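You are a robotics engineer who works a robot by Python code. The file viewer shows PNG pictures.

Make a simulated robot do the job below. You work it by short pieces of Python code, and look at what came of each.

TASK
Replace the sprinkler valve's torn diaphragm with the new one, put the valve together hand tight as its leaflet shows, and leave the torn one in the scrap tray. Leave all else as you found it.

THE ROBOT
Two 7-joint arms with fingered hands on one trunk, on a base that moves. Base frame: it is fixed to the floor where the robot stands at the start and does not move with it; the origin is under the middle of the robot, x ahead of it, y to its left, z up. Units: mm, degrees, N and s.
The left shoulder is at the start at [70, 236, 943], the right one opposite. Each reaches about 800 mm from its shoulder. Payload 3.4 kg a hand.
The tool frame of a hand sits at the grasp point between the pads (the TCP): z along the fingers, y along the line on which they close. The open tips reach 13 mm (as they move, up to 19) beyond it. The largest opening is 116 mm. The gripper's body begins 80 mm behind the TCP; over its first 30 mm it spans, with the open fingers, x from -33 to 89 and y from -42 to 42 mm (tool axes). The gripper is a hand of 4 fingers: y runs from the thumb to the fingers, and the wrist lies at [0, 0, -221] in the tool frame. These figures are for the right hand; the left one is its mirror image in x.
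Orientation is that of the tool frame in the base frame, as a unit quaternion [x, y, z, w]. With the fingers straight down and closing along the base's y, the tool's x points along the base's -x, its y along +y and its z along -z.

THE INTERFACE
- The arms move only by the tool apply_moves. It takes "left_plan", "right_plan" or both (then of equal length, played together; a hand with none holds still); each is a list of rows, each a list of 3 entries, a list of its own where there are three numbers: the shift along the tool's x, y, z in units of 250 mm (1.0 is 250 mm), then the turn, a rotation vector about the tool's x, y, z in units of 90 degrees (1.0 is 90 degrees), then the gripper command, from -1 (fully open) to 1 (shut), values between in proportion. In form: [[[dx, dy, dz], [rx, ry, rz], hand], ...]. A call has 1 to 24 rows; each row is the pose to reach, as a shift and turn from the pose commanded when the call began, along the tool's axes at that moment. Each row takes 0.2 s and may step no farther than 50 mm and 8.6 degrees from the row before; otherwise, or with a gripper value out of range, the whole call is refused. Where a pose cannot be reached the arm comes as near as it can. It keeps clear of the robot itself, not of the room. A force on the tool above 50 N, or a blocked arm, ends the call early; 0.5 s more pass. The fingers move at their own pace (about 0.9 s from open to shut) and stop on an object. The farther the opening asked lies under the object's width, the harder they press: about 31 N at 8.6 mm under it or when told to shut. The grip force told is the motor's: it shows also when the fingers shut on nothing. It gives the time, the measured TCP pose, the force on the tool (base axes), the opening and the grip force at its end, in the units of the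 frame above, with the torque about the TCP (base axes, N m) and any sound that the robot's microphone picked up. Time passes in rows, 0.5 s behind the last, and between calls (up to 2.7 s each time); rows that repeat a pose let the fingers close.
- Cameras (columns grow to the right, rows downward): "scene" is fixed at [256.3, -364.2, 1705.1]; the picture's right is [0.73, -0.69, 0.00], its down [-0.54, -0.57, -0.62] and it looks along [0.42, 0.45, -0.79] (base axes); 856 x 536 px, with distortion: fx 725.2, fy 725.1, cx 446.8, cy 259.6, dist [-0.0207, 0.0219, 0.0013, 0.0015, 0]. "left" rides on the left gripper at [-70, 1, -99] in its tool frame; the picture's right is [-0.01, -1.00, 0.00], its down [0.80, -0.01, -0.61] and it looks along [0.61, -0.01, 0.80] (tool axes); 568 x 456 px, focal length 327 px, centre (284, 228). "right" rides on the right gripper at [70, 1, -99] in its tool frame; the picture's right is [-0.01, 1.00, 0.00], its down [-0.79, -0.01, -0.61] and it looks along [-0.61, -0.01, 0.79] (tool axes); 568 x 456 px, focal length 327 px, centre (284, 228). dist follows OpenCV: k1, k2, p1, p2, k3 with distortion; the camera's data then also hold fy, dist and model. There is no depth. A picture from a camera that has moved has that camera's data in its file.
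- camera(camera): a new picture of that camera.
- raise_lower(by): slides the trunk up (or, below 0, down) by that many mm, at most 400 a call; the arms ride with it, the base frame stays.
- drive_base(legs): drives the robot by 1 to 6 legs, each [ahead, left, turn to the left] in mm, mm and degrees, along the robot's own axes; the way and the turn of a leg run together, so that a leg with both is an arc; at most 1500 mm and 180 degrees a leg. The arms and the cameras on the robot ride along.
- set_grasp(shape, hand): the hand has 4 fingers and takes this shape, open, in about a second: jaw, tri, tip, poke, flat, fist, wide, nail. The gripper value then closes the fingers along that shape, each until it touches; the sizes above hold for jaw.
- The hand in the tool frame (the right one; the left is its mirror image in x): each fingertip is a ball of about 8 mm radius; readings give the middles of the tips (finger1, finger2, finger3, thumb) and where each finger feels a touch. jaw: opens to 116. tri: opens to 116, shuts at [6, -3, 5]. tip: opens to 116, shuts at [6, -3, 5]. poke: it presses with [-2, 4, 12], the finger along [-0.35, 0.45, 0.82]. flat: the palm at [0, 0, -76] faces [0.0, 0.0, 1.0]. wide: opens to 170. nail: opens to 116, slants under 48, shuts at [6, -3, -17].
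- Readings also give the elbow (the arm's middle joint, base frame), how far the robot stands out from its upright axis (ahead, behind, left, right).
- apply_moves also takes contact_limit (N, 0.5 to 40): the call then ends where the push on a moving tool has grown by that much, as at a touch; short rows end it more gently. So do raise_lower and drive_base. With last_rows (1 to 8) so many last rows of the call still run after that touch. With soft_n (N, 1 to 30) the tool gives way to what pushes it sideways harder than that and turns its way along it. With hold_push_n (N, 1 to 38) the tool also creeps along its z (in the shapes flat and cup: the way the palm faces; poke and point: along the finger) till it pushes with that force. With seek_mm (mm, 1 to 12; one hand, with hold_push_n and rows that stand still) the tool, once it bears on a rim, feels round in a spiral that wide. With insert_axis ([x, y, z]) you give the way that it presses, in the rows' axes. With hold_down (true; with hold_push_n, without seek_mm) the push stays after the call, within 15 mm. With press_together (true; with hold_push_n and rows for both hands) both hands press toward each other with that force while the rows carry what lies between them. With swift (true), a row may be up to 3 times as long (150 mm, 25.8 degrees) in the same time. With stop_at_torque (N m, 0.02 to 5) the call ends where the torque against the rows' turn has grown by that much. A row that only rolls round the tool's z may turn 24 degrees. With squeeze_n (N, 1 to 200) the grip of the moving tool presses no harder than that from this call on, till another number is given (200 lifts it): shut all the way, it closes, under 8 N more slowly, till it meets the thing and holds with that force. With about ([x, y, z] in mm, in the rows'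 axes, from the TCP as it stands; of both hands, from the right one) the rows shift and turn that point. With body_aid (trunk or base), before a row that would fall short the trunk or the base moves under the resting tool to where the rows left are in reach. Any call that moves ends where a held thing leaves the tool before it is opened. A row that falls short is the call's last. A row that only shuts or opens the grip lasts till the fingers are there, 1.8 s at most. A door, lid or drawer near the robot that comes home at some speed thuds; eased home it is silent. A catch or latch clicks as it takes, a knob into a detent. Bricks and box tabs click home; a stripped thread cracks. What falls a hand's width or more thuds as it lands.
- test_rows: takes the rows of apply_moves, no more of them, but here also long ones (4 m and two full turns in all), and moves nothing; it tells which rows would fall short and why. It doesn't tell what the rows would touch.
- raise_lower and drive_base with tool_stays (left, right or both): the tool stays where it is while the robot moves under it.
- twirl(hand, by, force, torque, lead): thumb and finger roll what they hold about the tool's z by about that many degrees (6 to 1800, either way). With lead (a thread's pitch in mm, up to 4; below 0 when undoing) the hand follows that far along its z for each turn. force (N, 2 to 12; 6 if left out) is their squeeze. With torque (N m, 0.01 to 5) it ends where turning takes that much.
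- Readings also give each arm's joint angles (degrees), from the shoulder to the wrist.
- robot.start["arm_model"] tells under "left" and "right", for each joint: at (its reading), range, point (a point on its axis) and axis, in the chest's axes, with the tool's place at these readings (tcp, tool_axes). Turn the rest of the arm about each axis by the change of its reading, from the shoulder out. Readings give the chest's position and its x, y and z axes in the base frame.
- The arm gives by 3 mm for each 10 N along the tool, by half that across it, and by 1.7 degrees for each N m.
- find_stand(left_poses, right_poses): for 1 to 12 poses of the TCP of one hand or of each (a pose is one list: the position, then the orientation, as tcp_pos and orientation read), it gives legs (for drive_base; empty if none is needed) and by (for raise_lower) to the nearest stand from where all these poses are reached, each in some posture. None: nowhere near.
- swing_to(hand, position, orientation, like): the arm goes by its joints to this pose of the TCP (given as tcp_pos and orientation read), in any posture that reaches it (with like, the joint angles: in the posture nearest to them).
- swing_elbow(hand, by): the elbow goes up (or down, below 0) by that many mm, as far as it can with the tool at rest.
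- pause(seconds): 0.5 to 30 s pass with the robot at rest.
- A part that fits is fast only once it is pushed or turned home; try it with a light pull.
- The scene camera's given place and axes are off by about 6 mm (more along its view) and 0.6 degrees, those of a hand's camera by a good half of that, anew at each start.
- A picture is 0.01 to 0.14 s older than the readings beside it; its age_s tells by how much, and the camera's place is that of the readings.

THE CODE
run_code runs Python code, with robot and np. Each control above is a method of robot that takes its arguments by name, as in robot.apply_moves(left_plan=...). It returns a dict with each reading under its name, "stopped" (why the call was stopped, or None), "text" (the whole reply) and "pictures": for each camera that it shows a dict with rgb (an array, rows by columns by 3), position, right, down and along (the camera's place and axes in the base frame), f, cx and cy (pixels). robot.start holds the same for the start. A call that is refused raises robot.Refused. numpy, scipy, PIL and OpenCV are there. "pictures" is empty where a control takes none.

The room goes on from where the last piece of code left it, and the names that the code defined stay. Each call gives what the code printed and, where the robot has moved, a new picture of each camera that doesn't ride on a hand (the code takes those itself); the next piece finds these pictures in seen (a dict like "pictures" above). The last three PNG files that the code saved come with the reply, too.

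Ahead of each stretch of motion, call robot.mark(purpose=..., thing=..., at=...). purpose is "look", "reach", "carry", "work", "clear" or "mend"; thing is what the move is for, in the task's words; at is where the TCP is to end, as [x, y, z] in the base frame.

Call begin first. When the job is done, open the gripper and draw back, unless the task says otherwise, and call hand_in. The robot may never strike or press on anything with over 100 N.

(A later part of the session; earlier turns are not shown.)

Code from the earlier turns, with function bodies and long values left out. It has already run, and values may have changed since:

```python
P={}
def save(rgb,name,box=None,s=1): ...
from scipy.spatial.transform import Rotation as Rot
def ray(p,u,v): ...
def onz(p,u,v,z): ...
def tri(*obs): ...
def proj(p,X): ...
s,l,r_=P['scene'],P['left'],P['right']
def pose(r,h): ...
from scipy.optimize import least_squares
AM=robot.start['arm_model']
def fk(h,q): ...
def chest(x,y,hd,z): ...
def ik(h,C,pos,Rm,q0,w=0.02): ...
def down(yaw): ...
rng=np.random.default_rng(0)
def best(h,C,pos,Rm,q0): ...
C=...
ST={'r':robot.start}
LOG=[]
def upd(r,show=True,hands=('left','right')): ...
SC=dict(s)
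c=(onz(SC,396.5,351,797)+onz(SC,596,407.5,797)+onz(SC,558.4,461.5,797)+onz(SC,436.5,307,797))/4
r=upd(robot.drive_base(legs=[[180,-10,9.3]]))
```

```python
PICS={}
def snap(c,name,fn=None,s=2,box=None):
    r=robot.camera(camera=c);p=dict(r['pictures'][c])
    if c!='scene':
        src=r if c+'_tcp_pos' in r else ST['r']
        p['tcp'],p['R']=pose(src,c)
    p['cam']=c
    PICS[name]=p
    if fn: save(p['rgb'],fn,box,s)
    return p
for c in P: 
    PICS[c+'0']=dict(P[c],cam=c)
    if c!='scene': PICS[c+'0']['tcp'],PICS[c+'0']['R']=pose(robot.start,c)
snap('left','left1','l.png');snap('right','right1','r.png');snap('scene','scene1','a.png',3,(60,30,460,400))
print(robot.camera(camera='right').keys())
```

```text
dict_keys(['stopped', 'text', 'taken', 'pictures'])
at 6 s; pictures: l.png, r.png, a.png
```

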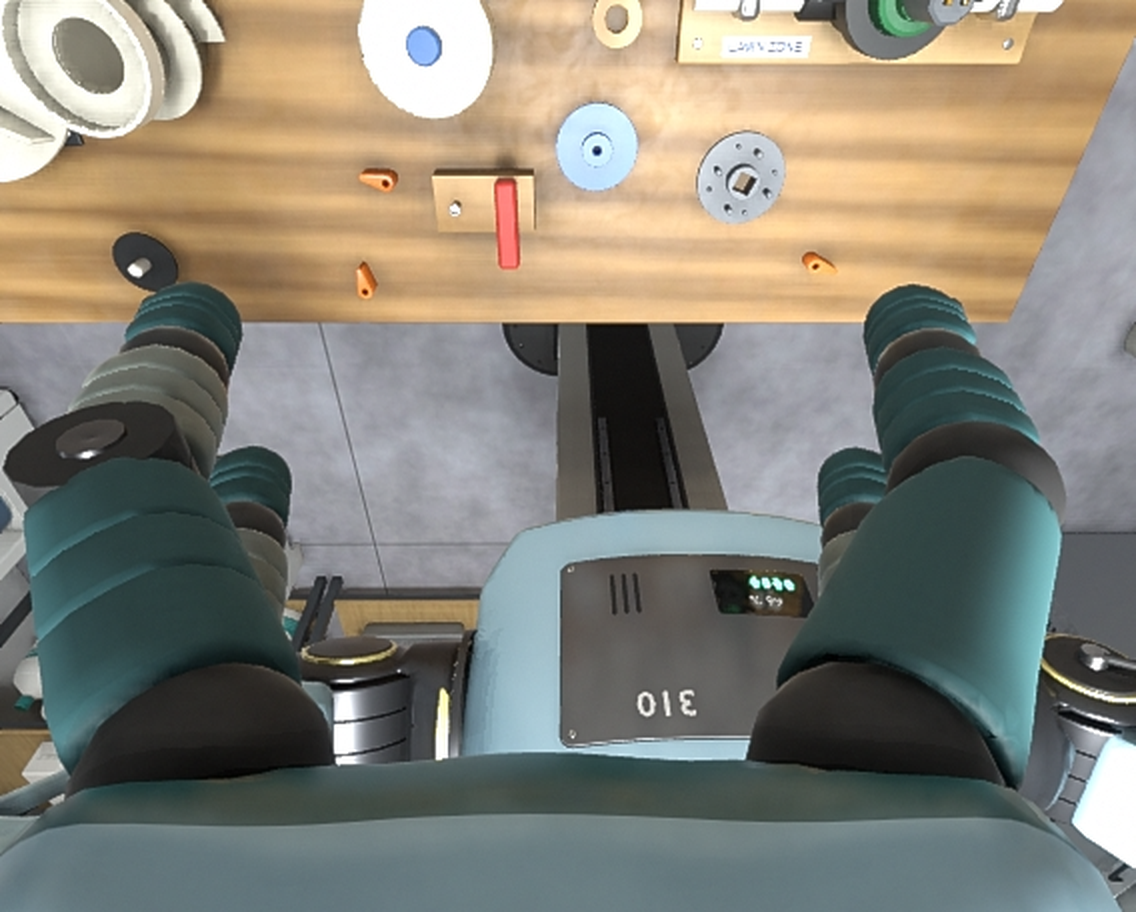

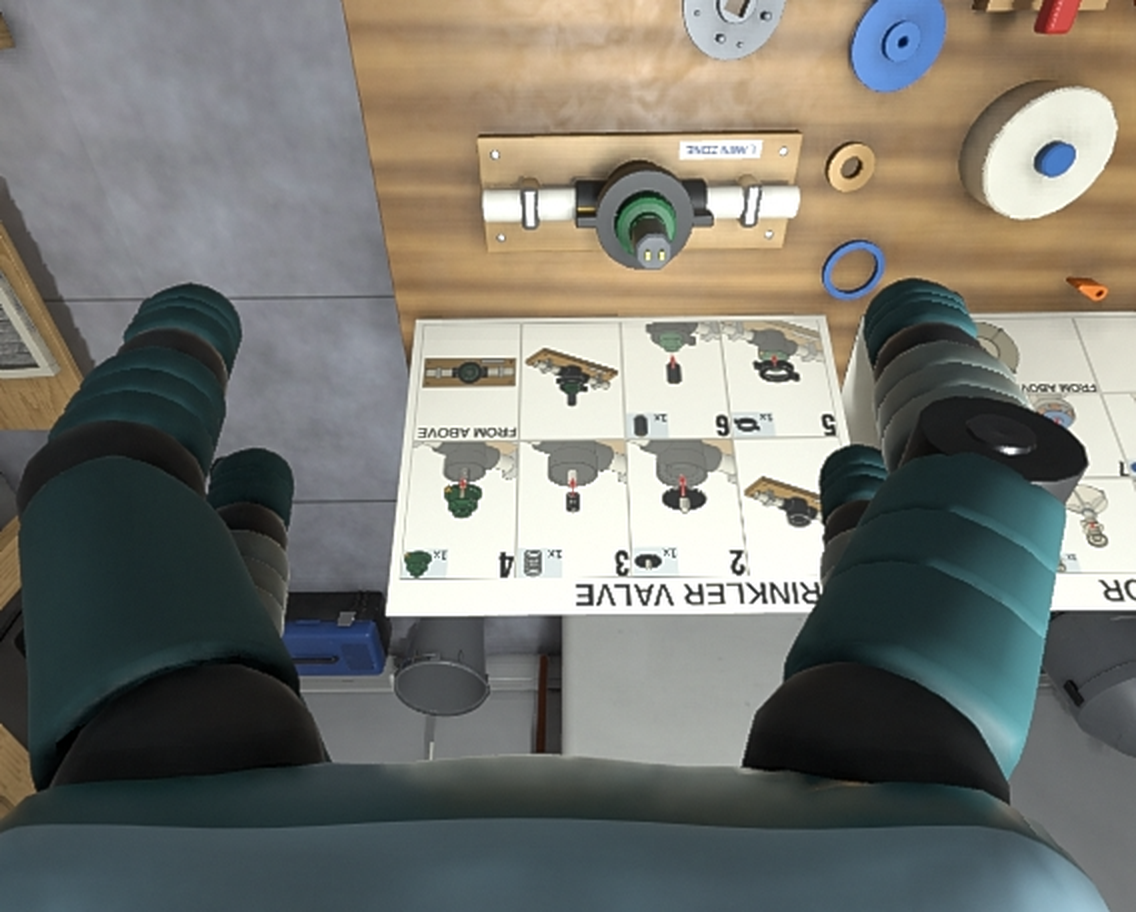

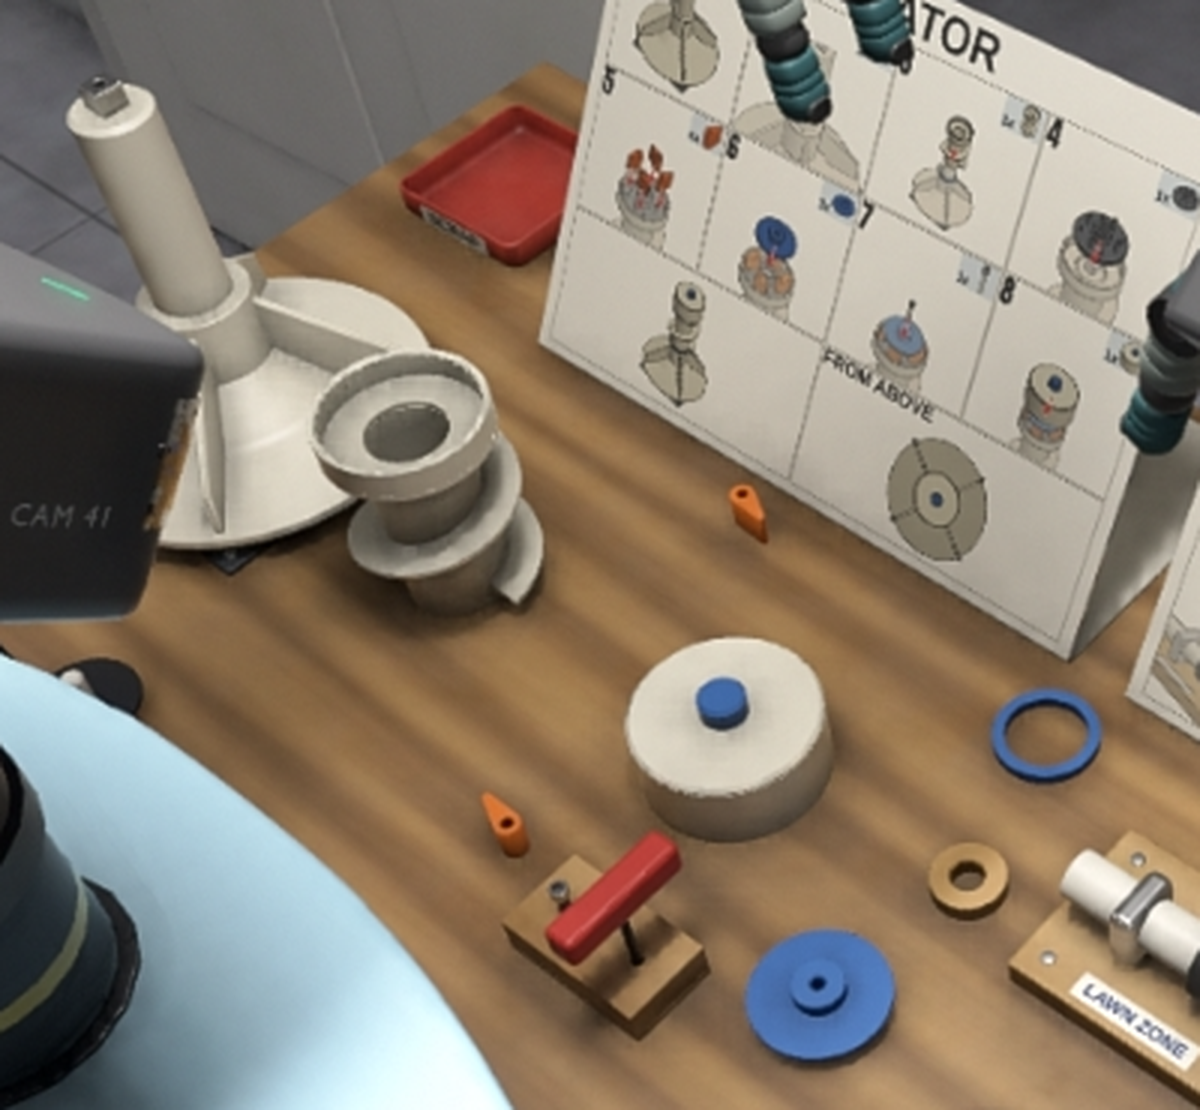

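```python
OBS={
'scA':[('scene0',555.2,446.8),('right0',292.7,262.7),('right1',247.5,77),('left1',504,22)],
'scB':[('scene0',409.4,349.4),('right1',391.5,75.5),('left1',348.5,21.5)],
'scC':[('scene0',582.8,407.5),('right1',250.5,118.5)],
'scD':[('scene0',439.4,316.5),('right1',384,117)],
'blue':[('scene0',332.5,357.7),('right0',533.3,188),('right1',451,21),('left1',298.5,75)],
'knob':[('scene0',300.6,263.5),('right1',528.5,80),('left1',211,22.5)],
'wood':[('scene0',382.8,321.7),('right1',425.5,84),('left1',308,10)],
'dog1':[('left0',481,26),('right0',365,139.5),('left1',407.5,133)],
'dogA':[('scene0',159,337.5),('left0',82,123),('left1',182.5,145.5)],
'dogB':[('scene0',229,304),('left0',61.5,12),('left1',193.5,91.5)],
'bolt':[('scene0',246.5,326.5),('left0',124,23),('left1',227.5,104)],
'dog3':[('scene0',307.3,194.7),('right1',549.5,145.5)],
'sol':[('scene0',499.6,322.5),('right1',327,126)],
'stem':[('scene0',83.5,256.8),('left1',66.5,135)],
'tabSE':[('right0',164,107),('left1',504.5,161)],
'leafR':[('scene0',673,404),('right1',207.5,159.5),('right0',256,324.5)],
'leafTR':[('scene0',778,218),('right1',193,308)],
}
CAL={'scene':np.zeros(6),'left':np.zeros(6),'right':np.zeros(6)}
def corr(p,cal=None):
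    if isinstance(p,str): p=PICS[p]
    c=(cal or CAL)[p['cam']]
    A=np.stack([p['right'],p['down'],p['along']],1)
    B=A@Rot.from_rotvec(np.radians(c[3:])).as_matrix()
    q=dict(p);q['position']=np.array(p['position'])+A@c[:3];q['right'],q['down'],q['along']=B.T
    return q
PT={}
def bundle(verbose=True):
    names=list(OBS);X0=[tri(*[(corr(n),u,v) for n,u,v in OBS[k]])[0] for k in names]
    def f(x):
        cal={'scene':x[0:6],'left':x[6:12],'right':x[12:18]};X=x[18:].reshape(-1,3)
        cs={n:corr(n,cal) for n in {o[0] for k in names for o in OBS[k]}}
        res=[x[0:6]/[4,4,6,.4,.4,.4],x[6:12]/[2,2,3,.25,.25,.25],x[12:18]/[2,2,3,.25,.25,.25]]
        for k,Xi in zip(names,X):
            for n,u,v in OBS[k]:
                d=np.linalg.norm(Xi-cs[n]['position'])
                res.append((proj(cs[n],Xi)[0]-[u,v])/np.hypot(0.6,0.3*cs[n]['f']/d))
        return np.concatenate(res)
    o=least_squares(f,np.r_[CAL['scene'],CAL['left'],CAL['right'],np.ravel(X0)],loss='soft_l1')
    CAL.update(scene=o.x[:6],left=o.x[6:12],right=o.x[12:18])
    for k,Xi in zip(names,o.x[18:].reshape(-1,3)):
        PT[k]=Xi
        if verbose: print(k,Xi,[round(float(np.linalg.norm(proj(corr(n),Xi)[0]-[u,v])),1) for n,u,v in OBS[k]])
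    print({k:np.round(v,2).tolist() for k,v in CAL.items()})
bundle()
print('centre',(PT['scA']+PT['scB']+PT['scC']+PT['scD'])/4, np.degrees(np.arctan2(*(PT['scB']-PT['scA']+PT['scD']-PT['scC'])[[0,1]])))
save(PICS['right1']['rgb'],'a.png',(230,55,450,160),6)
```

```text
scA [ 637.  -181.6  792.6] [0.2, 0.3, 0.1, 0.1]
scB [596.5  64.8 790.9] [0.1, 0.1, 0.0]
scC [ 707.7 -169.8  793.2] [0.1, 0.1]
scD [666.3  75.  794.1] [0.2, 0.2]
blue [505.4 129.  794. ] [0.3, 0.2, 0.3, 0.2]
knob [562.7 276.9 827.2] [0.3, 0.5, 0.2]
wood [601.2 131.4 785.3] [0.2, 0.3, 0.5]
dog1 [438.4 -98.9 792.8] [0.5, 0.4, 0.6]
dogA [339.4 332.2 793.6] [0.4, 0.2, 0.3]
dogB [447.9 310.5 796.6] [0.3, 0.2, 0.5]
bolt [440.8 246.7 812.5] [0.2, 0.1, 0.4]
dog3 [667.2 405.2 804.4] [0.0, 0.0]
sol [651.9 -52.8 935.6] [0.0, 0.0]
stem [327.3 551.7 796. ] [0.6, 0.8]
tabSE [ 406.4 -335.   771.7] [0.3, 0.6]
leafR [ 811.7 -250.1  777.7] [0.3, 0.4, 0.2]
leafTR [ 954.8 -224.3 1041.8] [0.2, 0.3]
{'scene': [4.72, 2.38, -3.59, -0.24, 0.16, 0.01], 'left': [1.12, -0.82, -3.35, 0.38, -0.07, 0.15], 'right': [4.07, -1.02, -0.79, -0.0, 0.26, -0.08]}
centre [651.8 -52.9 792.7] -9.465105111711452
at 6 s; pictures: a.png
```

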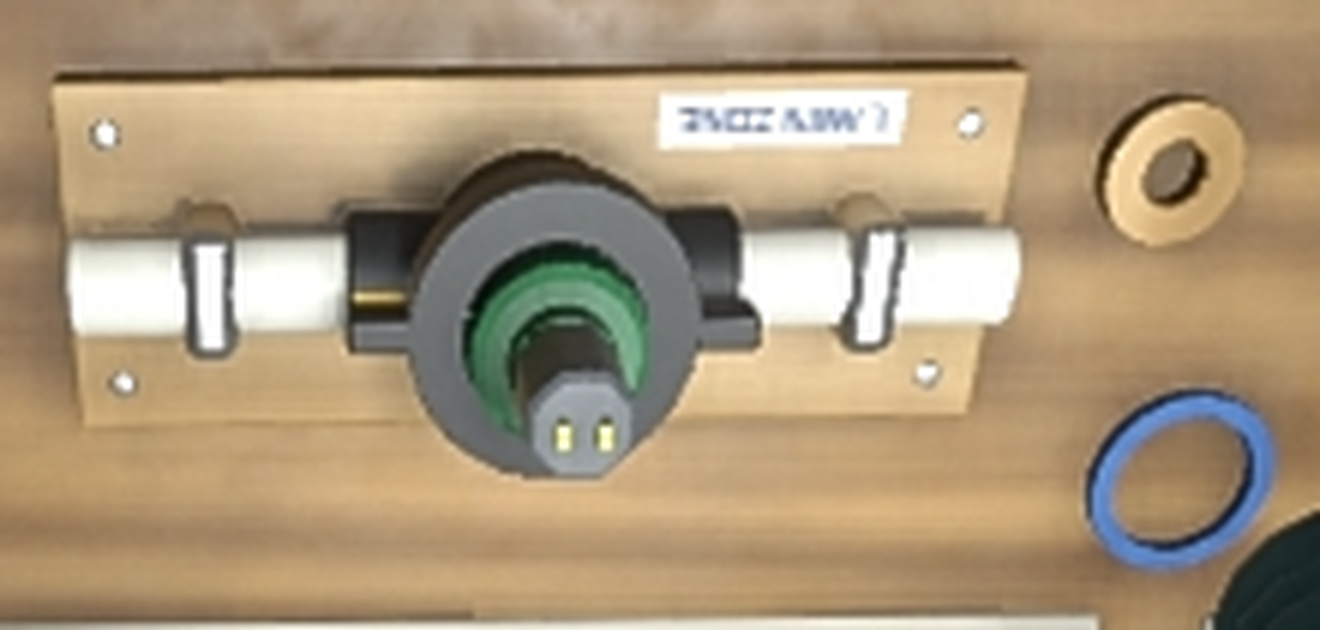

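```python
YAW=9.46
V=np.array([651.9,-52.9])
def Cnow(r=None):
    r=r or ST['r'];return np.array(r['chest position']),np.array(r['chest axes']).T
C=Cnow()
q0=np.array(ST['r']['right_joint angles'])
for seed in ([110,36,-109,103,110,-82,-27],):
    q1,e,el=best('right',C,[648,-50,1050],down(YAW).as_matrix(),np.array(seed,float));print(q1,e,el)
    for a in np.linspace(0,1,11):
        p,R,pts=fk('right',q0+(q1-q0)*a);print(round(a,1),C[1]@p+C[0],C[1]@R[:,2],'elb',C[1]@pts[3]+C[0])
print('other')
for like in ([70,36,-70,106,76,-101,-24],[60,50,-50,100,76,-110,-24]):
    q1,e,el=ik('right',C,[648,-50,1050],down(YAW).as_matrix(),np.array(like,float));print(q1,e,el)
    for a in np.linspace(0,1,11):
        p,R,pts=fk('right',q0+(q1-q0)*a);print(round(a,1),C[1]@p+C[0],C[1]@R[:,2],'elb',C[1]@pts[3]+C[0])
```

```text
[ 120.2   36.6 -110.4  102.2  113.1  -83.9  -30.3] 0.0 [ 515.6 -323.7 1292.3]
0.0 [ 564.6 -136.5 1303.8] [-0.  0. -1.] elb [ 382.7 -348.7 1404.6]
0.1 [ 583.8 -224.9 1309.9] [ 0.1  0.1 -1. ] elb [ 342.2 -400.4 1380.5]
0.2 [ 592.3 -297.1 1289. ] [ 0.1  0.3 -1. ] elb [ 315.5 -442.4 1338.4]
0.3 [ 602.7 -336.6 1246.1] [ 0.2  0.4 -0.9] elb [ 308.5 -471.3 1286.5]
0.4 [ 620.6 -335.4 1195.3] [ 0.1  0.5 -0.8] elb [ 323.1 -485.1 1235. ]
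0.5 [ 642.1 -295.7 1151.2] [ 0.1  0.6 -0.8] elb [ 356.3 -483.3 1194.5]
0.6 [ 657.7 -229.6 1120.9] [-0.   0.7 -0.8] elb [ 401.1 -467.5 1173. ]
0.7 [ 660.3 -155.1 1101.5] [-0.1  0.6 -0.8] elb [ 448.1 -440.1 1174.5]
0.8 [ 651.7  -91.1 1084.9] [-0.2  0.5 -0.9] elb [ 487.6 -404.8 1198.4]
0.9 [ 642.8  -53.2 1066. ] [-0.1  0.3 -1. ] elb [ 511.8 -364.9 1240.1]
1.0 [ 648.  -50. 1050.] [-0.  0. -1.] elb [ 515.6 -323.7 1292.3]
other
[  80.2   34.4  -62.4  102.1   86.2 -113.   -25.4] 0.0008178226252807144 [ 543.7 -311.5 1154.5]
0.0 [ 564.6 -136.5 1303.8] [-0.  0. -1.] elb [ 382.7 -348.7 1404.6]
0.1 [ 583.  -223.5 1305.5] [ 0.1  0.1 -1. ] elb [ 354.2 -398.  1379. ]
0.2 [ 589.9 -297.4 1283.4] [ 0.1  0.2 -1. ] elb [ 334.6 -438.2 1339.8]
0.3 [ 594.7 -346.7 1241. ] [ 0.1  0.2 -1. ] elb [ 327.7 -466.8 1291.4]
0.4 [ 603.8 -364.9 1187.5] [ 0.   0.3 -0.9] elb [ 335.6 -482.1 1239.9]
0.5 [ 618.6 -351.2 1134.4] [-0.   0.4 -0.9] elb [ 358. -483. 1192.]
0.6 [ 636.  -310.1 1091.1] [-0.1  0.4 -0.9] elb [ 392.2 -469.9 1153.5]
0.7 [ 650.8 -250.  1062.7] [-0.1  0.4 -0.9] elb [ 433.6 -443.8 1129.3]
0.8 [ 658.3 -180.7 1049. ] [-0.2  0.3 -0.9] elb [ 476.6 -406.9 1121.7]
0.9 [ 656.9 -111.7 1046.4] [-0.1  0.2 -1. ] elb [ 515.1 -361.8 1130.9]
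1.0 [ 648.  -50. 1050.] [ 0.  0. -1.] elb [ 543.7 -311.5 1154.5]
[  77.9   33.4  -59.6  102.2   84.3 -115.   -25.5] 0.005454548203530758 [ 544.  -307.5 1145.8]
0.0 [ 564.6 -136.5 1303.8] [-0.  0. -1.] elb [ 382.7 -348.7 1404.6]
0.1 [ 583.  -223.8 1305.2] [ 0.1  0.1 -1. ] elb [ 354.9 -398.1 1378.6]
0.2 [ 589.7 -298.  1282.8] [ 0.1  0.1 -1. ] elb [ 335.8 -438.4 1339. ]
0.3 [ 594.3 -347.7 1240. ] [ 0.1  0.2 -1. ] elb [ 329.1 -467.  1290.4]
0.4 [ 603.  -366.5 1186.2] [ 0.   0.3 -0.9] elb [ 337.  -482.1 1238.5]
0.5 [ 617.4 -353.6 1132.6] [-0.   0.4 -0.9] elb [ 359.1 -482.8 1189.9]
0.6 [ 634.6 -313.4 1088.7] [-0.1  0.4 -0.9] elb [ 392.9 -469.2 1150.6]
0.7 [ 649.7 -253.7 1059.9] [-0.1  0.4 -0.9] elb [ 434.  -442.6 1125.1]
0.8 [ 657.9 -184.3 1046.3] [-0.2  0.3 -0.9] elb [ 476.7 -404.9 1116.1]
0.9 [ 657.  -114.  1044.6] [-0.1  0.1 -1. ] elb [ 515.2 -358.9 1123.7]
1.0 [ 648.  -50. 1050.] [ 0.  0. -1.] elb [ 544.  -307.5 1145.8]
at 6 s; pictures: none, as the robot has not moved
```

```python
robot.mark(purpose='reach',thing='solenoid',at=[655,-50,1030])
r=upd(robot.set_grasp(shape='tip',hand='right'),hands=('right',))
r=upd(robot.swing_to(hand='right',position=[655,-50,1030],orientation=down(YAW).as_quat().tolist(),like=[110,36,-100,102,105,-88,-28]),hands=('right',))
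snap('right','right2','r.png')
```

```text
t: 6.6
right_tcp_pos: [564.5, -136.2, 1303.6]
right_orientation: [-0.08, 0.997, 0.001, -0.001]
right_ft_force: [0.3, 0.5, -0.2]
right_wrist_torque: [0.01, 0.0, -0.01]
right_finger_gap: 115.9
right_grip_force: 0.1
right_shape: tip
right_fingertips: [[19.5, 65.8, 4.6], [-19.4, 65.4, 4.8], [-20.0, -66.1, 5.0], [19.1, -65.6, 4.6]]
right_joint angles: [-14.1, 143.3, 54.3, 90.1, 145.5, -109.0, -46.4]
right_elbow: [382.1, -346.7, 1403.6]
robot x, y, heading: [177.2, 7.0, 9.0]
chest position: [180.9, 4.3, 1181.5]
t: 11.0
right_tcp_pos: [656.0, -48.8, 1029.7]
right_orientation: [-0.085, 0.996, -0.001, 0.0]
right_ft_force: [0.2, -0.7, 0.4]
right_wrist_torque: [-0.02, 0.04, 0.03]
right_finger_gap: 115.9
right_grip_force: 0.1
right_shape: tip
right_fingertips: [[19.5, 65.8, 4.6], [-19.4, 65.4, 4.8], [-20.0, -66.1, 5.0], [19.1, -65.6, 4.6]]
right_joint angles: [104.8, 38.8, -95.7, 101.8, 101.9, -91.2, -28.0]
right_elbow: [528.8, -331.3, 1242.9]
robot x, y, heading: [177.2, 7.0, 9.0]
chest position: [182.5, 4.1, 1185.4]
at 11 s; pictures: scene, r.png
```

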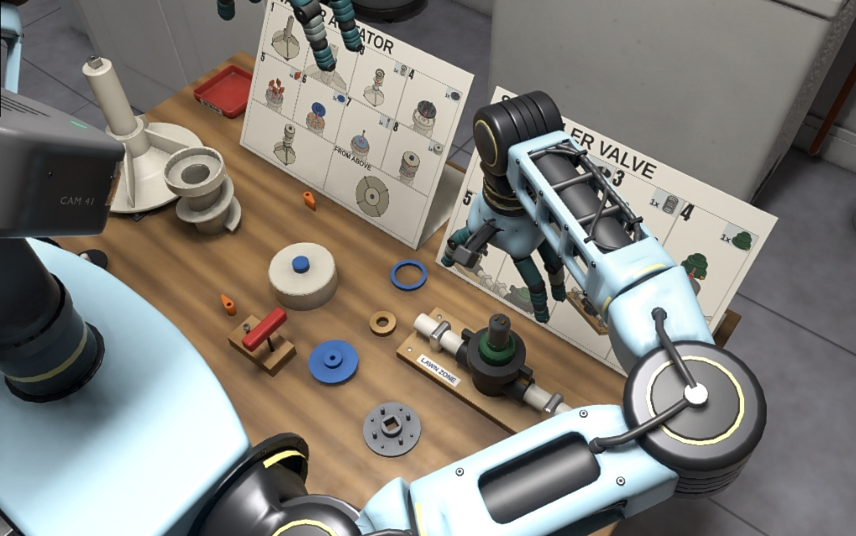

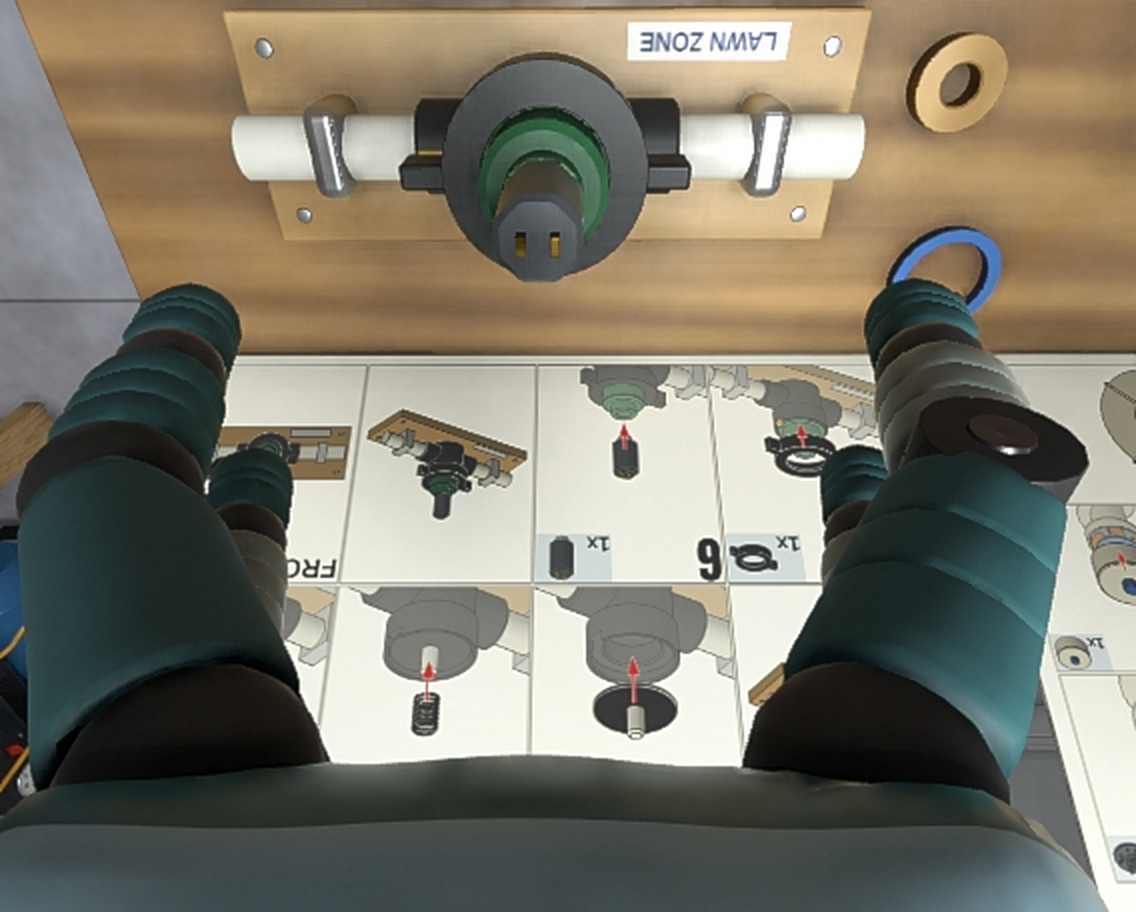

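```python
im=PICS['right2']['rgb']
def gam(im,g=0.6): return (255*(im/255.)**g).astype(np.uint8)
save(gam(im),'a.png',(190,15,360,150),8)
save(np.ascontiguousarray(im[175:380,170:430][::-1,::-1]),'b.png',None,5)
save(gam(snap('scene','scene2')['rgb']),'c.png',(450,300,550,410),10)
def blob(name,u,v,r=6,bright=True):
    g=PICS[name]['rgb'].astype(float); x0,y0=int(u-r),int(v-r)
    w=g[y0:y0+2*r+1,x0:x0+2*r+1]; sat=(w[...,0]-w[...,2])/(w.sum(2)+1)
    m=np.clip(np.median(sat)-sat-0.03,0,None)
    Y,X=np.mgrid[y0:y0+2*r+1,x0:x0+2*r+1]
    return round((m*X).sum()/m.sum()+.5,2),round((m*Y).sum()/m.sum()+.5,2)
for k,(u,v) in dict(scA=(132,24),scB=(416,23),scC=(152,107.5),scD=(399,107)).items():
    b=blob('right2',u,v,7);print(k,b,proj(corr('right2'),PT[k]));OBS[k].append(('right2',*b))
```

```text
scA (np.float64(132.17), np.float64(24.27)) [[130.3  23.8]]
scB (np.float64(416.45), np.float64(23.25)) [[416.6  23.9]]
scC (np.float64(152.27), np.float64(107.67)) [[150.6 108. ]]
scD (np.float64(399.2), np.float64(107.06)) [[399.  107.2]]
at 11 s; pictures: a.png, b.png, c.png
```

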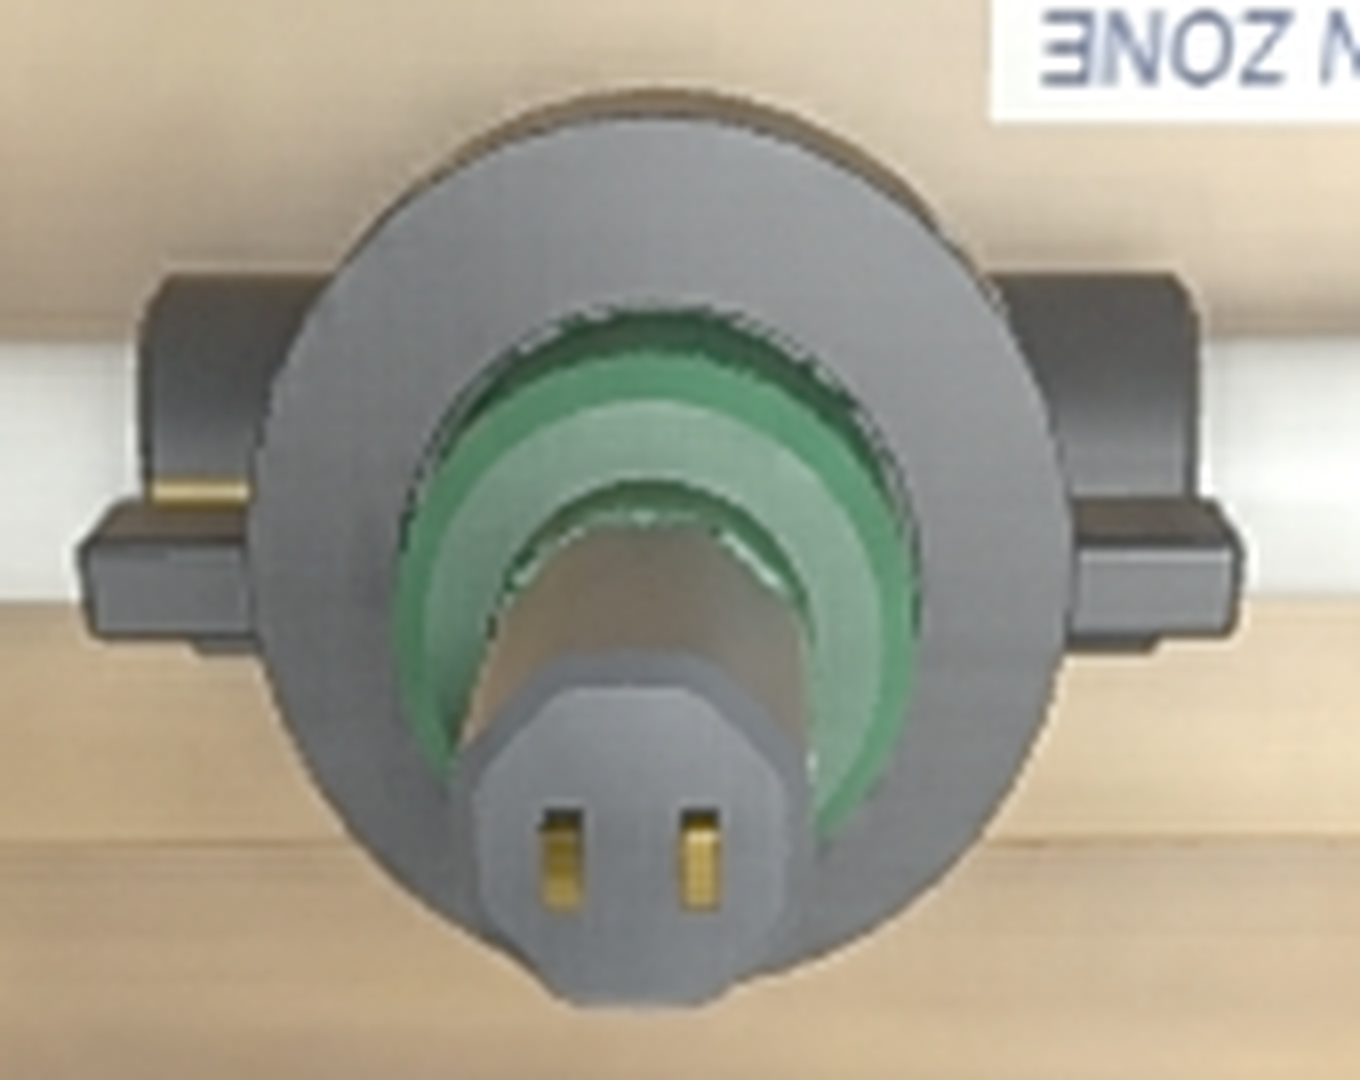

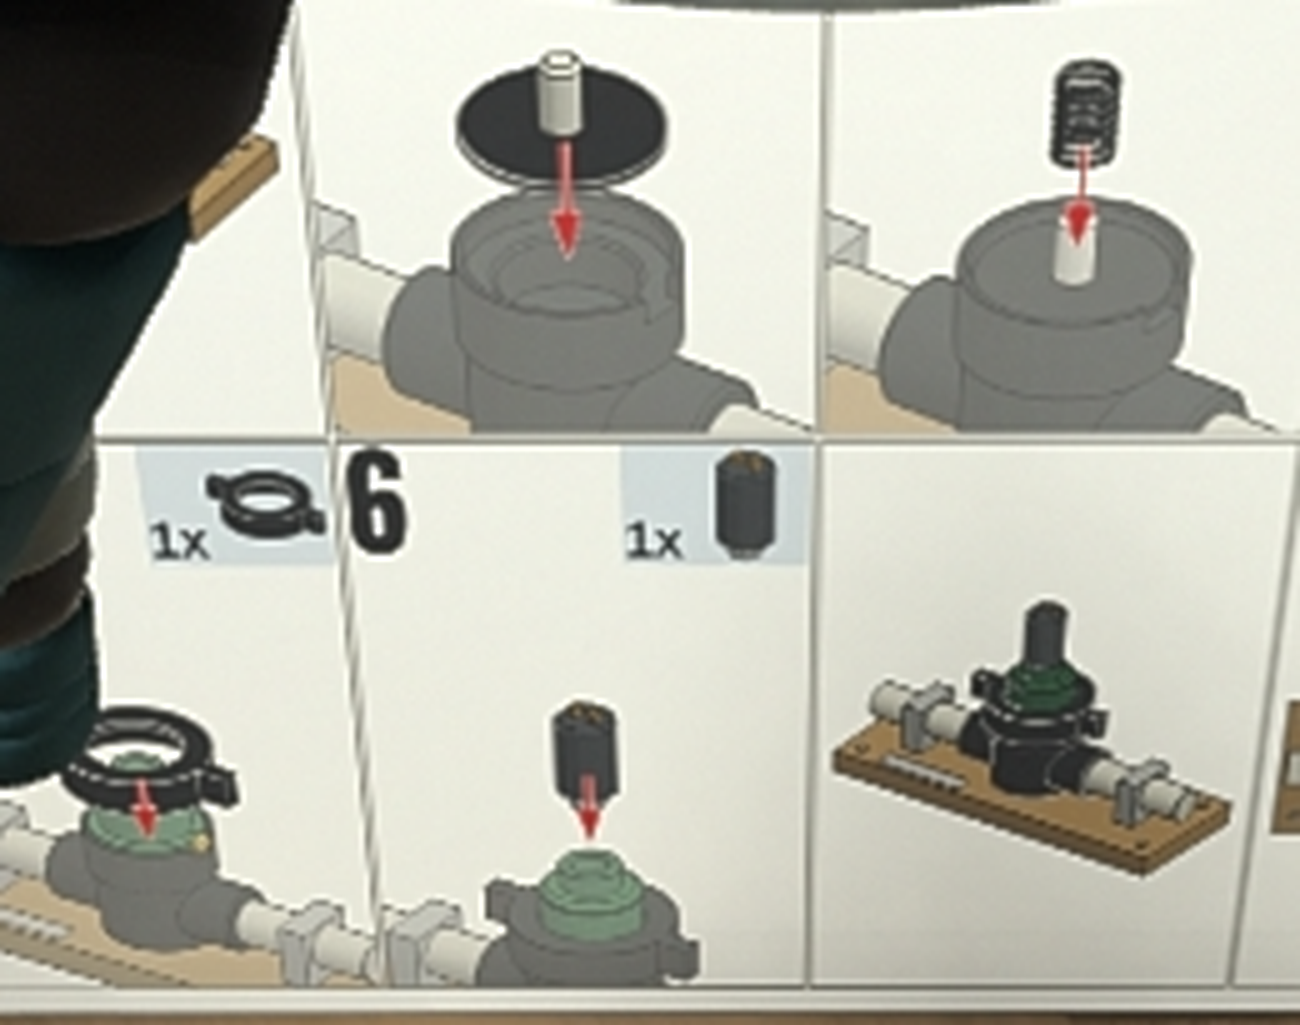

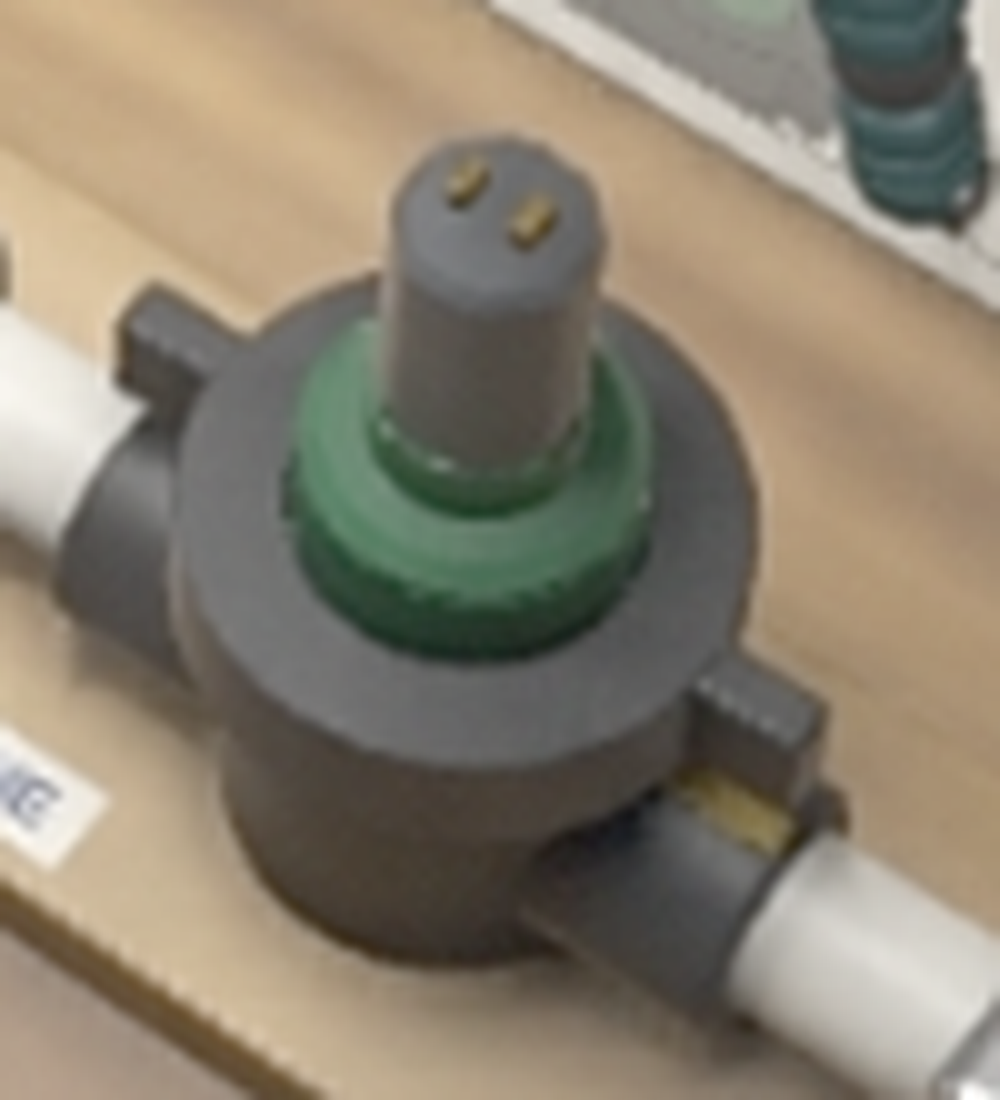

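```python
def Z(x0,y0,s): return lambda pts:[(x0+u/s,y0+v/s) for u,v in pts]
zr=Z(190,15,8);zs=Z(450,300,10)
OBS['pinL']=[('right2',*zr([(700,868)])[0]),('scene2',*zs([(467,180)])[0]),('right1',230+605/6,55+437/6)]
OBS['pinR']=[('right2',*zr([(562,868)])[0]),('scene2',*zs([(533,216)])[0]),('right1',230+564/6,55+437/6)]
OBS['wood'].append(('right2',480.5,42.5))
OBS.pop('sol')
bundle()
def circ(views,x0,fix=None):
    def f(x):
        if fix is not None: x=np.r_[fix,x]
        res=[]
        for n,pts in views.items():
            c=corr(n)
            for u,v in pts:
                X=onz(c,u,v,x[2]);res.append((np.linalg.norm(X[:2]-x[:2])-x[3])*c['f']/np.linalg.norm(X-c['position']))
        return res
    o=least_squares(f,x0[2:] if fix is not None else x0);return (np.r_[fix,o.x] if fix is not None else o.x),np.round(np.std(o.fun),2)
print('ring top',circ({'right2':zr([(660,118),(400,212),(248,520),(330,805),(480,935),(800,968),(1000,810),(1074,520),(920,212)]),'scene2':zs([(182,520),(250,680),(470,765),(680,695),(760,530),(680,350),(280,320)])},[652,-53,870,38]))
print('bonnet shoulder',circ({'right2':zr([(655,398),(480,470),(424,610),(800,452),(882,610),(840,755)]),'scene2':zs([(322,440),(480,573),(625,440)])},[652,-53,890,20]))
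print('sol top',[onz(corr('right2'),*p,933) for p in zr([(572,686),(690,686),(786,790),(786,890),(690,1003),(565,1003),(474,890),(474,790)])])
print('lug',tri((corr('right2'),*zr([(90,635)])[0]),(corr('scene2'),*zs([(828,705)])[0])),tri((corr('right2'),*zr([(1235,635)])[0]),(corr('scene2'),*zs([(158,285)])[0])))
print('centre',(PT['scA']+PT['scB']+PT['scC']+PT['scD'])/4,(PT['pinL']+PT['pinR'])/2)
print('wood',[onz(corr('right2'),u/2,v/2,PT['wood'][2]) for u,v in [(915,90),(1008,75),(942,88),(980,80)]])
```

```text
scA [ 636.8 -182.1  790.5] [0.1, 0.6, 0.5, 0.2, 0.4]
scB [595.5  64.2 789.5] [0.2, 0.0, 0.1, 0.1]
scC [ 707.8 -170.2  790. ] [0.2, 0.4, 0.1]
scD [666.1  75.3 791.4] [0.1, 0.3, 0.1]
blue [504.4 128.3 793.7] [0.3, 0.4, 0.4, 0.3]
knob [561.6 276.4 826.5] [0.4, 0.6, 0.2]
wood [600.3 131.  783.5] [0.3, 0.1, 0.6, 0.2]
dog1 [438.  -99.4 791.8] [0.6, 0.5, 0.7]
dogA [338.3 331.3 793.4] [0.5, 0.2, 0.3]
dogB [446.7 309.8 796.2] [0.3, 0.2, 0.5]
bolt [439.7 246.1 811.9] [0.2, 0.1, 0.5]
dog3 [665.7 403.8 804.7] [0.0, 0.0]
stem [326.  550.3 796.3] [0.6, 0.8]
tabSE [ 406.2 -336.3  769.9] [0.3, 0.5]
leafR [ 810.7 -251.   776.9] [0.3, 0.4, 0.3]
leafTR [ 954.  -225.1 1041.1] [0.2, 0.3]
pinL [650.1 -48.9 941.2] [0.2, 0.1, 0.6]
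pinR [651.5 -58.7 942.2] [0.3, 0.1, 0.4]
{'scene': [4.97, 2.65, -4.23, -0.3, 0.14, 0.03], 'left': [1.81, -1.01, -2.24, 0.34, -0.05, 0.04], 'right': [3.2, -0.68, -1.03, 0.14, 0.27, -0.09]}
ring top (array([651.5, -53.3, 864.4,  39.1]), np.float64(0.3))
bonnet shoulder (array([650.6, -53.9, 884. ,  20.1]), np.float64(0.34))
sol top [array([641.3, -59.6, 933. ]), array([640. , -51.3, 933. ]), array([646.1, -43.2, 933. ]), array([653.5, -41.9, 933. ]), array([663.5, -47.7, 933. ]), array([665. , -57.2, 933. ]), array([657.3, -65.1, 933. ]), array([649.9, -65.8, 933. ])]
lug (array([ 664.1, -107. ,  865.4]), [0.2, 0.2]) (array([647. ,   1.7, 862.4]), [0.4, 0.4])
centre [651.6 -53.2 790.4] [650.8 -53.8 941.7]
wood [array([605.7, 110.8, 783.5]), array([593.1, 149.9, 783.5]), array([602.9, 122.7, 783.5]), array([597. , 138.4, 783.5])]
at 11 s; pictures: none, as the robot has not moved
```

```python
V=np.array([651.2,-53.5])
GR={'left':-1.0,'right':-1.0}
def g_of(w): return float(np.clip(1-w/58.,-1,1))
def cur(h): return pose(ST['r'],h)
def mkrows(h,way,grip=None,step=35,rstep=7.5,n=None,ease=True,hold=0,gspan=(0,1),smooth=True):
    """way: list of (pos, yaw or Rotation or None). Returns rows of a smooth path."""
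    p0,R0=cur(h);Ps=[p0];Rs=[R0]
    for p,R in way:
        Ps.append(np.array(p,float) if p is not None else Ps[-1])
        Rs.append(Rs[-1] if R is None else (R if isinstance(R,Rot) else down(R)))
    # dense polyline
    DP=[];DR=[];rv=np.zeros(3)
    for i in range(len(Ps)-1):
        d=(Rs[i].inv()*Rs[i+1]).as_rotvec()
        L=max(np.linalg.norm(Ps[i+1]-Ps[i])/step,np.degrees(np.linalg.norm(d))/rstep,1e-3)
        m=max(2,int(L*40))
        for a in np.arange(m)/m:
            DP.append(Ps[i]+a*(Ps[i+1]-Ps[i]));DR.append(Rs[i]*Rot.from_rotvec(a*d))
    DP.append(Ps[-1]);DR.append(Rs[-1]);DP=np.array(DP);N=len(DP)
    if smooth and len(way)>1:
        k=min(20,N//3);ext=np.r_[2*DP[0]-DP[k:0:-1],DP,2*DP[-1]-DP[-2:-k-2:-1]]
        DP=np.stack([np.convolve(ext[:,j],np.ones(2*k+1)/(2*k+1),'valid') for j in range(3)],1)
    L=(N-1)/40
    if n is None: n=int(np.ceil(L*(1.3 if ease else 1)))+(1 if ease else 0)
    n=max(1,min(n,24-hold))
    t=np.arange(1,n+1)/n
    if ease and n>2:
        tt=np.linspace(0,1,401);a=min(0.25,max(0.05,0.9*(1-L/n))) ;v=np.clip(np.minimum(tt,1-tt)/a,0,1);ss=np.cumsum(v);ss=(ss-ss[0])/(ss[-1]-ss[0]);t2=np.interp(t,tt,ss)
    else: t2=t
    g0=GR[h];g1=g0 if grip is None else grip;rows=[]
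    for a,b in zip(t2,t):
        f=a*(N-1);i=min(int(f),N-2);w=f-i
        p=DP[i]*(1-w)+DP[i+1]*w;R=DR[i]*Rot.from_rotvec(w*(DR[i].inv()*DR[i+1]).as_rotvec())
        gg=g0+(g1-g0)*np.clip((b-gspan[0])/(gspan[1]-gspan[0]),0,1)
        rows.append([(R0.inv().apply(p-p0)/250).tolist(),(np.degrees((R0.inv()*R).as_rotvec())/90).tolist(),float(gg)])
    return rows+[rows[-1]]*hold
def brief(r,h):
    p,R=pose(r,h);z=R.apply([0,0,1]);y=R.apply([0,1,0])
    print(f"t={r['t']} {h} p={p} yaw={np.degrees(np.arctan2(-y[0],y[1])):.1f} tilt={np.degrees(z[:2])} F={r[h+'_ft_force']} T={r[h+'_wrist_torque']} gap={r[h+'_finger_gap']} grip={r[h+'_grip_force']} stopped={r['stopped']}")
    print('   tips',r[h+'_fingertips'],'q',r[h+'_joint angles'])
    known=('t:','left_tcp','left_ori','left_ft','left_wrist','left_finger_gap','left_fingertips','left_grip','left_shape','left_joint','left_elbow','right_tcp','right_ori','right_ft','right_wrist','right_finger_gap','right_fingertips','right_grip','right_shape','right_joint','right_elbow','trunk travel','robot x','stands out','chest')
    for ln in r['text'].split('\n'):
        if ln and not ln.startswith(known): print('   >',ln)
def run(h,rows,**kw):
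    r=robot.apply_moves(**{h+'_plan':rows},**kw);upd(r,False);GR[h]=rows[-1][2];brief(r,h);return r
def go(h,way,kw={},**k): return run(h,mkrows(h,way,**k),**kw)
def tcp_for(pt,yaw,off): return np.array(pt,float)-down(yaw).apply(off)
robot.mark(purpose='reach',thing='solenoid',at=tcp_for([*V,917],YAW,[6,-3,5]).tolist())
go('right',[(tcp_for([*V,957],YAW,[6,-3,5]),YAW)],grip=g_of(46),step=20)
snap('right','right3','r.png')
```

```text
t=12.8 right p=[654.  -50.2 960.6] yaw=9.3 tilt=[-0.1 -0.1] F=[-0.5, 0.5, 0.0] T=[-0.03, 0.01, -0.01] gap=38.2 grip=0.0 stopped=None
   tips [[19.7, 22.3, 3.1], [-19.0, 22.9, 3.2], [-19.3, -22.9, 2.3], [18.8, -26.1, 2.8]] q [99.0, 39.2, -100.5, 103.4, 95.6, -83.8, -26.8]
   > right joints allow a turn about the tool's z of: [200.0, -140.0]
at 13 s; pictures: scene, r.png
```

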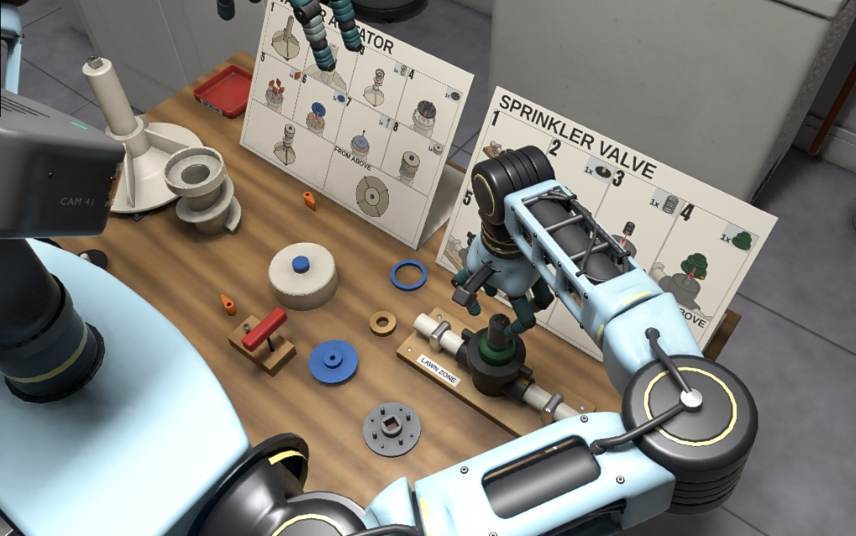

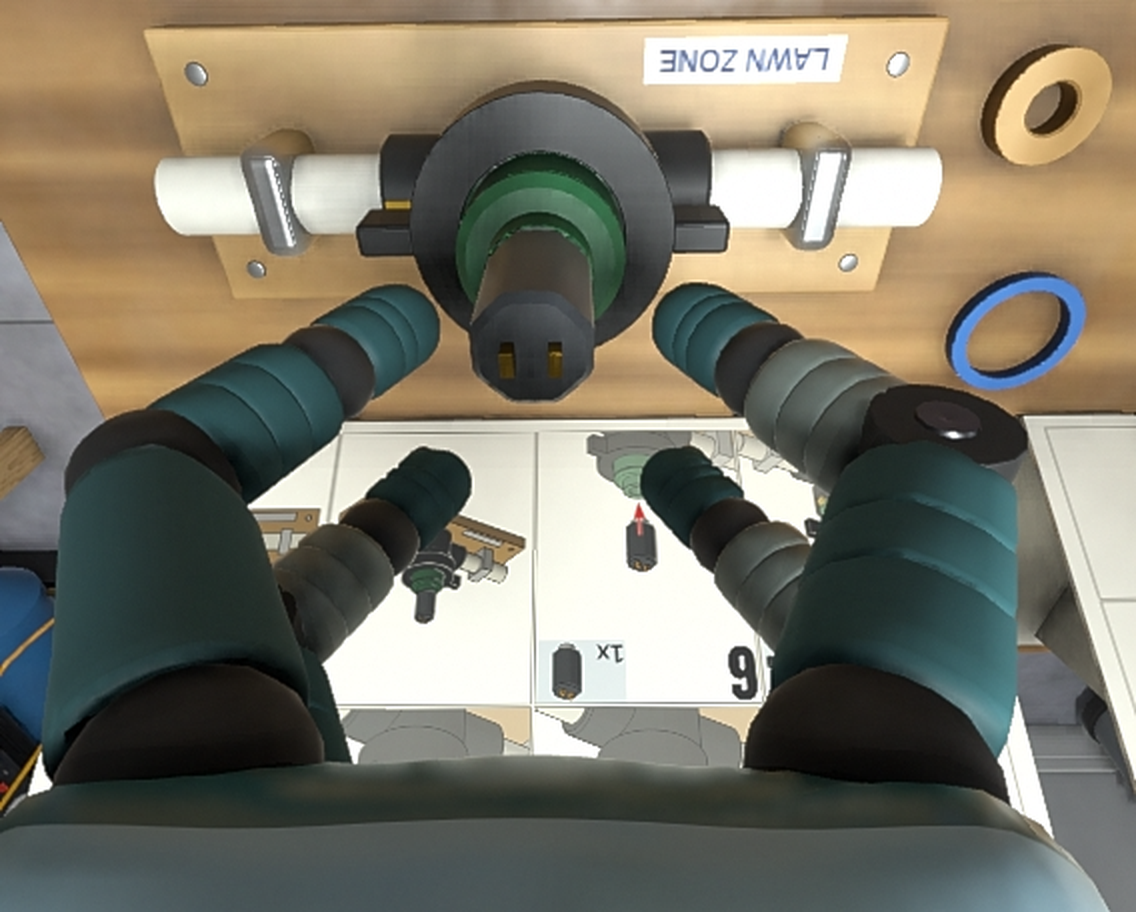

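```python
for k in ('scA','scB','scC','scD'):
    u,v=proj(corr('right3'),PT[k])[0];b=blob('right3',u,v,8);print(k,b,(u,v));OBS[k].append(('right3',*b))
OBS['pinR'].append(('right3',253,183.5));OBS['pinL'].append(('right3',277.7,183))
OBS['wood'].append(('right3',526.5,53.5))
bundle()
print('centre',(PT['scA']+PT['scB']+PT['scC']+PT['scD'])/4,(PT['pinL']+PT['pinR'])/2)
def intool(n):
    c=corr(n);q=dict(c);Ri=c['R'].inv();q['position']=Ri.apply(c['position']-c['tcp'])
    for k in('right','down','along'): q[k]=Ri.apply(c[k])
    return q
ct=intool('right3');print(ct['position'],ct['along'])
for u,v in [(220,158),(326,157),(235.5,241),(320.5,241)]: print(onz(ct,u,v,3))
save(gam(PICS['right3']['rgb']),'a.png',(150,110,410,290),5)
```

```text
scA (np.float64(98.33), np.float64(37.14)) (np.float64(98.49916787734128), np.float64(38.90119166864784))
scB (np.float64(449.19), np.float64(32.25)) (np.float64(448.4966691855796), np.float64(34.95067410964708))
scC (np.float64(128.26), np.float64(134.91)) (np.float64(128.63352308622817), np.float64(136.12498110931136))
scD (np.float64(424.26), np.float64(131.44)) (np.float64(423.4882052347718), np.float64(133.2336932825024))
scA [ 635.3 -181.9  789.7] [0.0, 0.7, 0.7, 0.3, 1.0, 0.4]
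scB [593.8  64.5 789.8] [0.2, 0.2, 0.2, 1.2, 0.9]
scC [ 706.5 -170.1  788.9] [0.1, 0.6, 0.6, 0.3]
scD [664.3  75.6 791.2] [0.2, 0.5, 1.1, 0.7]
blue [502.9 128.2 793.7] [0.3, 0.7, 0.4, 0.3]
knob [560.  276.2 826.7] [0.4, 0.5, 0.1]
wood [598.3 130.8 784.3] [0.4, 0.3, 0.5, 1.5, 1.5]
dog1 [436.7 -98.9 792. ] [0.7, 0.6, 0.8]
dogA [336.8 331.1 793.8] [0.6, 0.3, 0.2]
dogB [445.2 309.5 796.7] [0.3, 0.2, 0.4]
bolt [438.2 245.9 812.3] [0.2, 0.1, 0.4]
dog3 [664.7 404.9 802.9] [0.2, 0.2]
stem [324.5 549.7 797.5] [0.6, 0.8]
tabSE [ 404.9 -335.6  770.1] [0.3, 0.6]
leafR [ 809.  -250.8  775.8] [0.3, 0.5, 0.3]
leafTR [ 953.5 -225.1 1039.1] [0.3, 0.4]
pinL [650.6 -48.  937.4] [0.4, 0.3, 0.2, 0.5]
pinR [651.6 -58.1 939. ] [0.6, 0.2, 0.2, 0.9]
{'scene': [6.34, 3.49, -4.01, -0.31, 0.01, 0.1], 'left': [2.01, -0.54, -1.19, 0.27, -0.07, -0.02], 'right': [4.24, -0.35, -0.9, 0.34, 0.2, -0.07]}
centre [650.  -53.  789.9] [651.1 -53.1 938.2]
[ 70.9   5.2 -97.9] [-0.6 -0.   0.8]
[ 24.1 -16.    3. ]
[24.2 19.2  3. ]
[-11.6 -14.2   3. ]
[-11.9  19.6   3. ]
at 13 s; pictures: a.png
```

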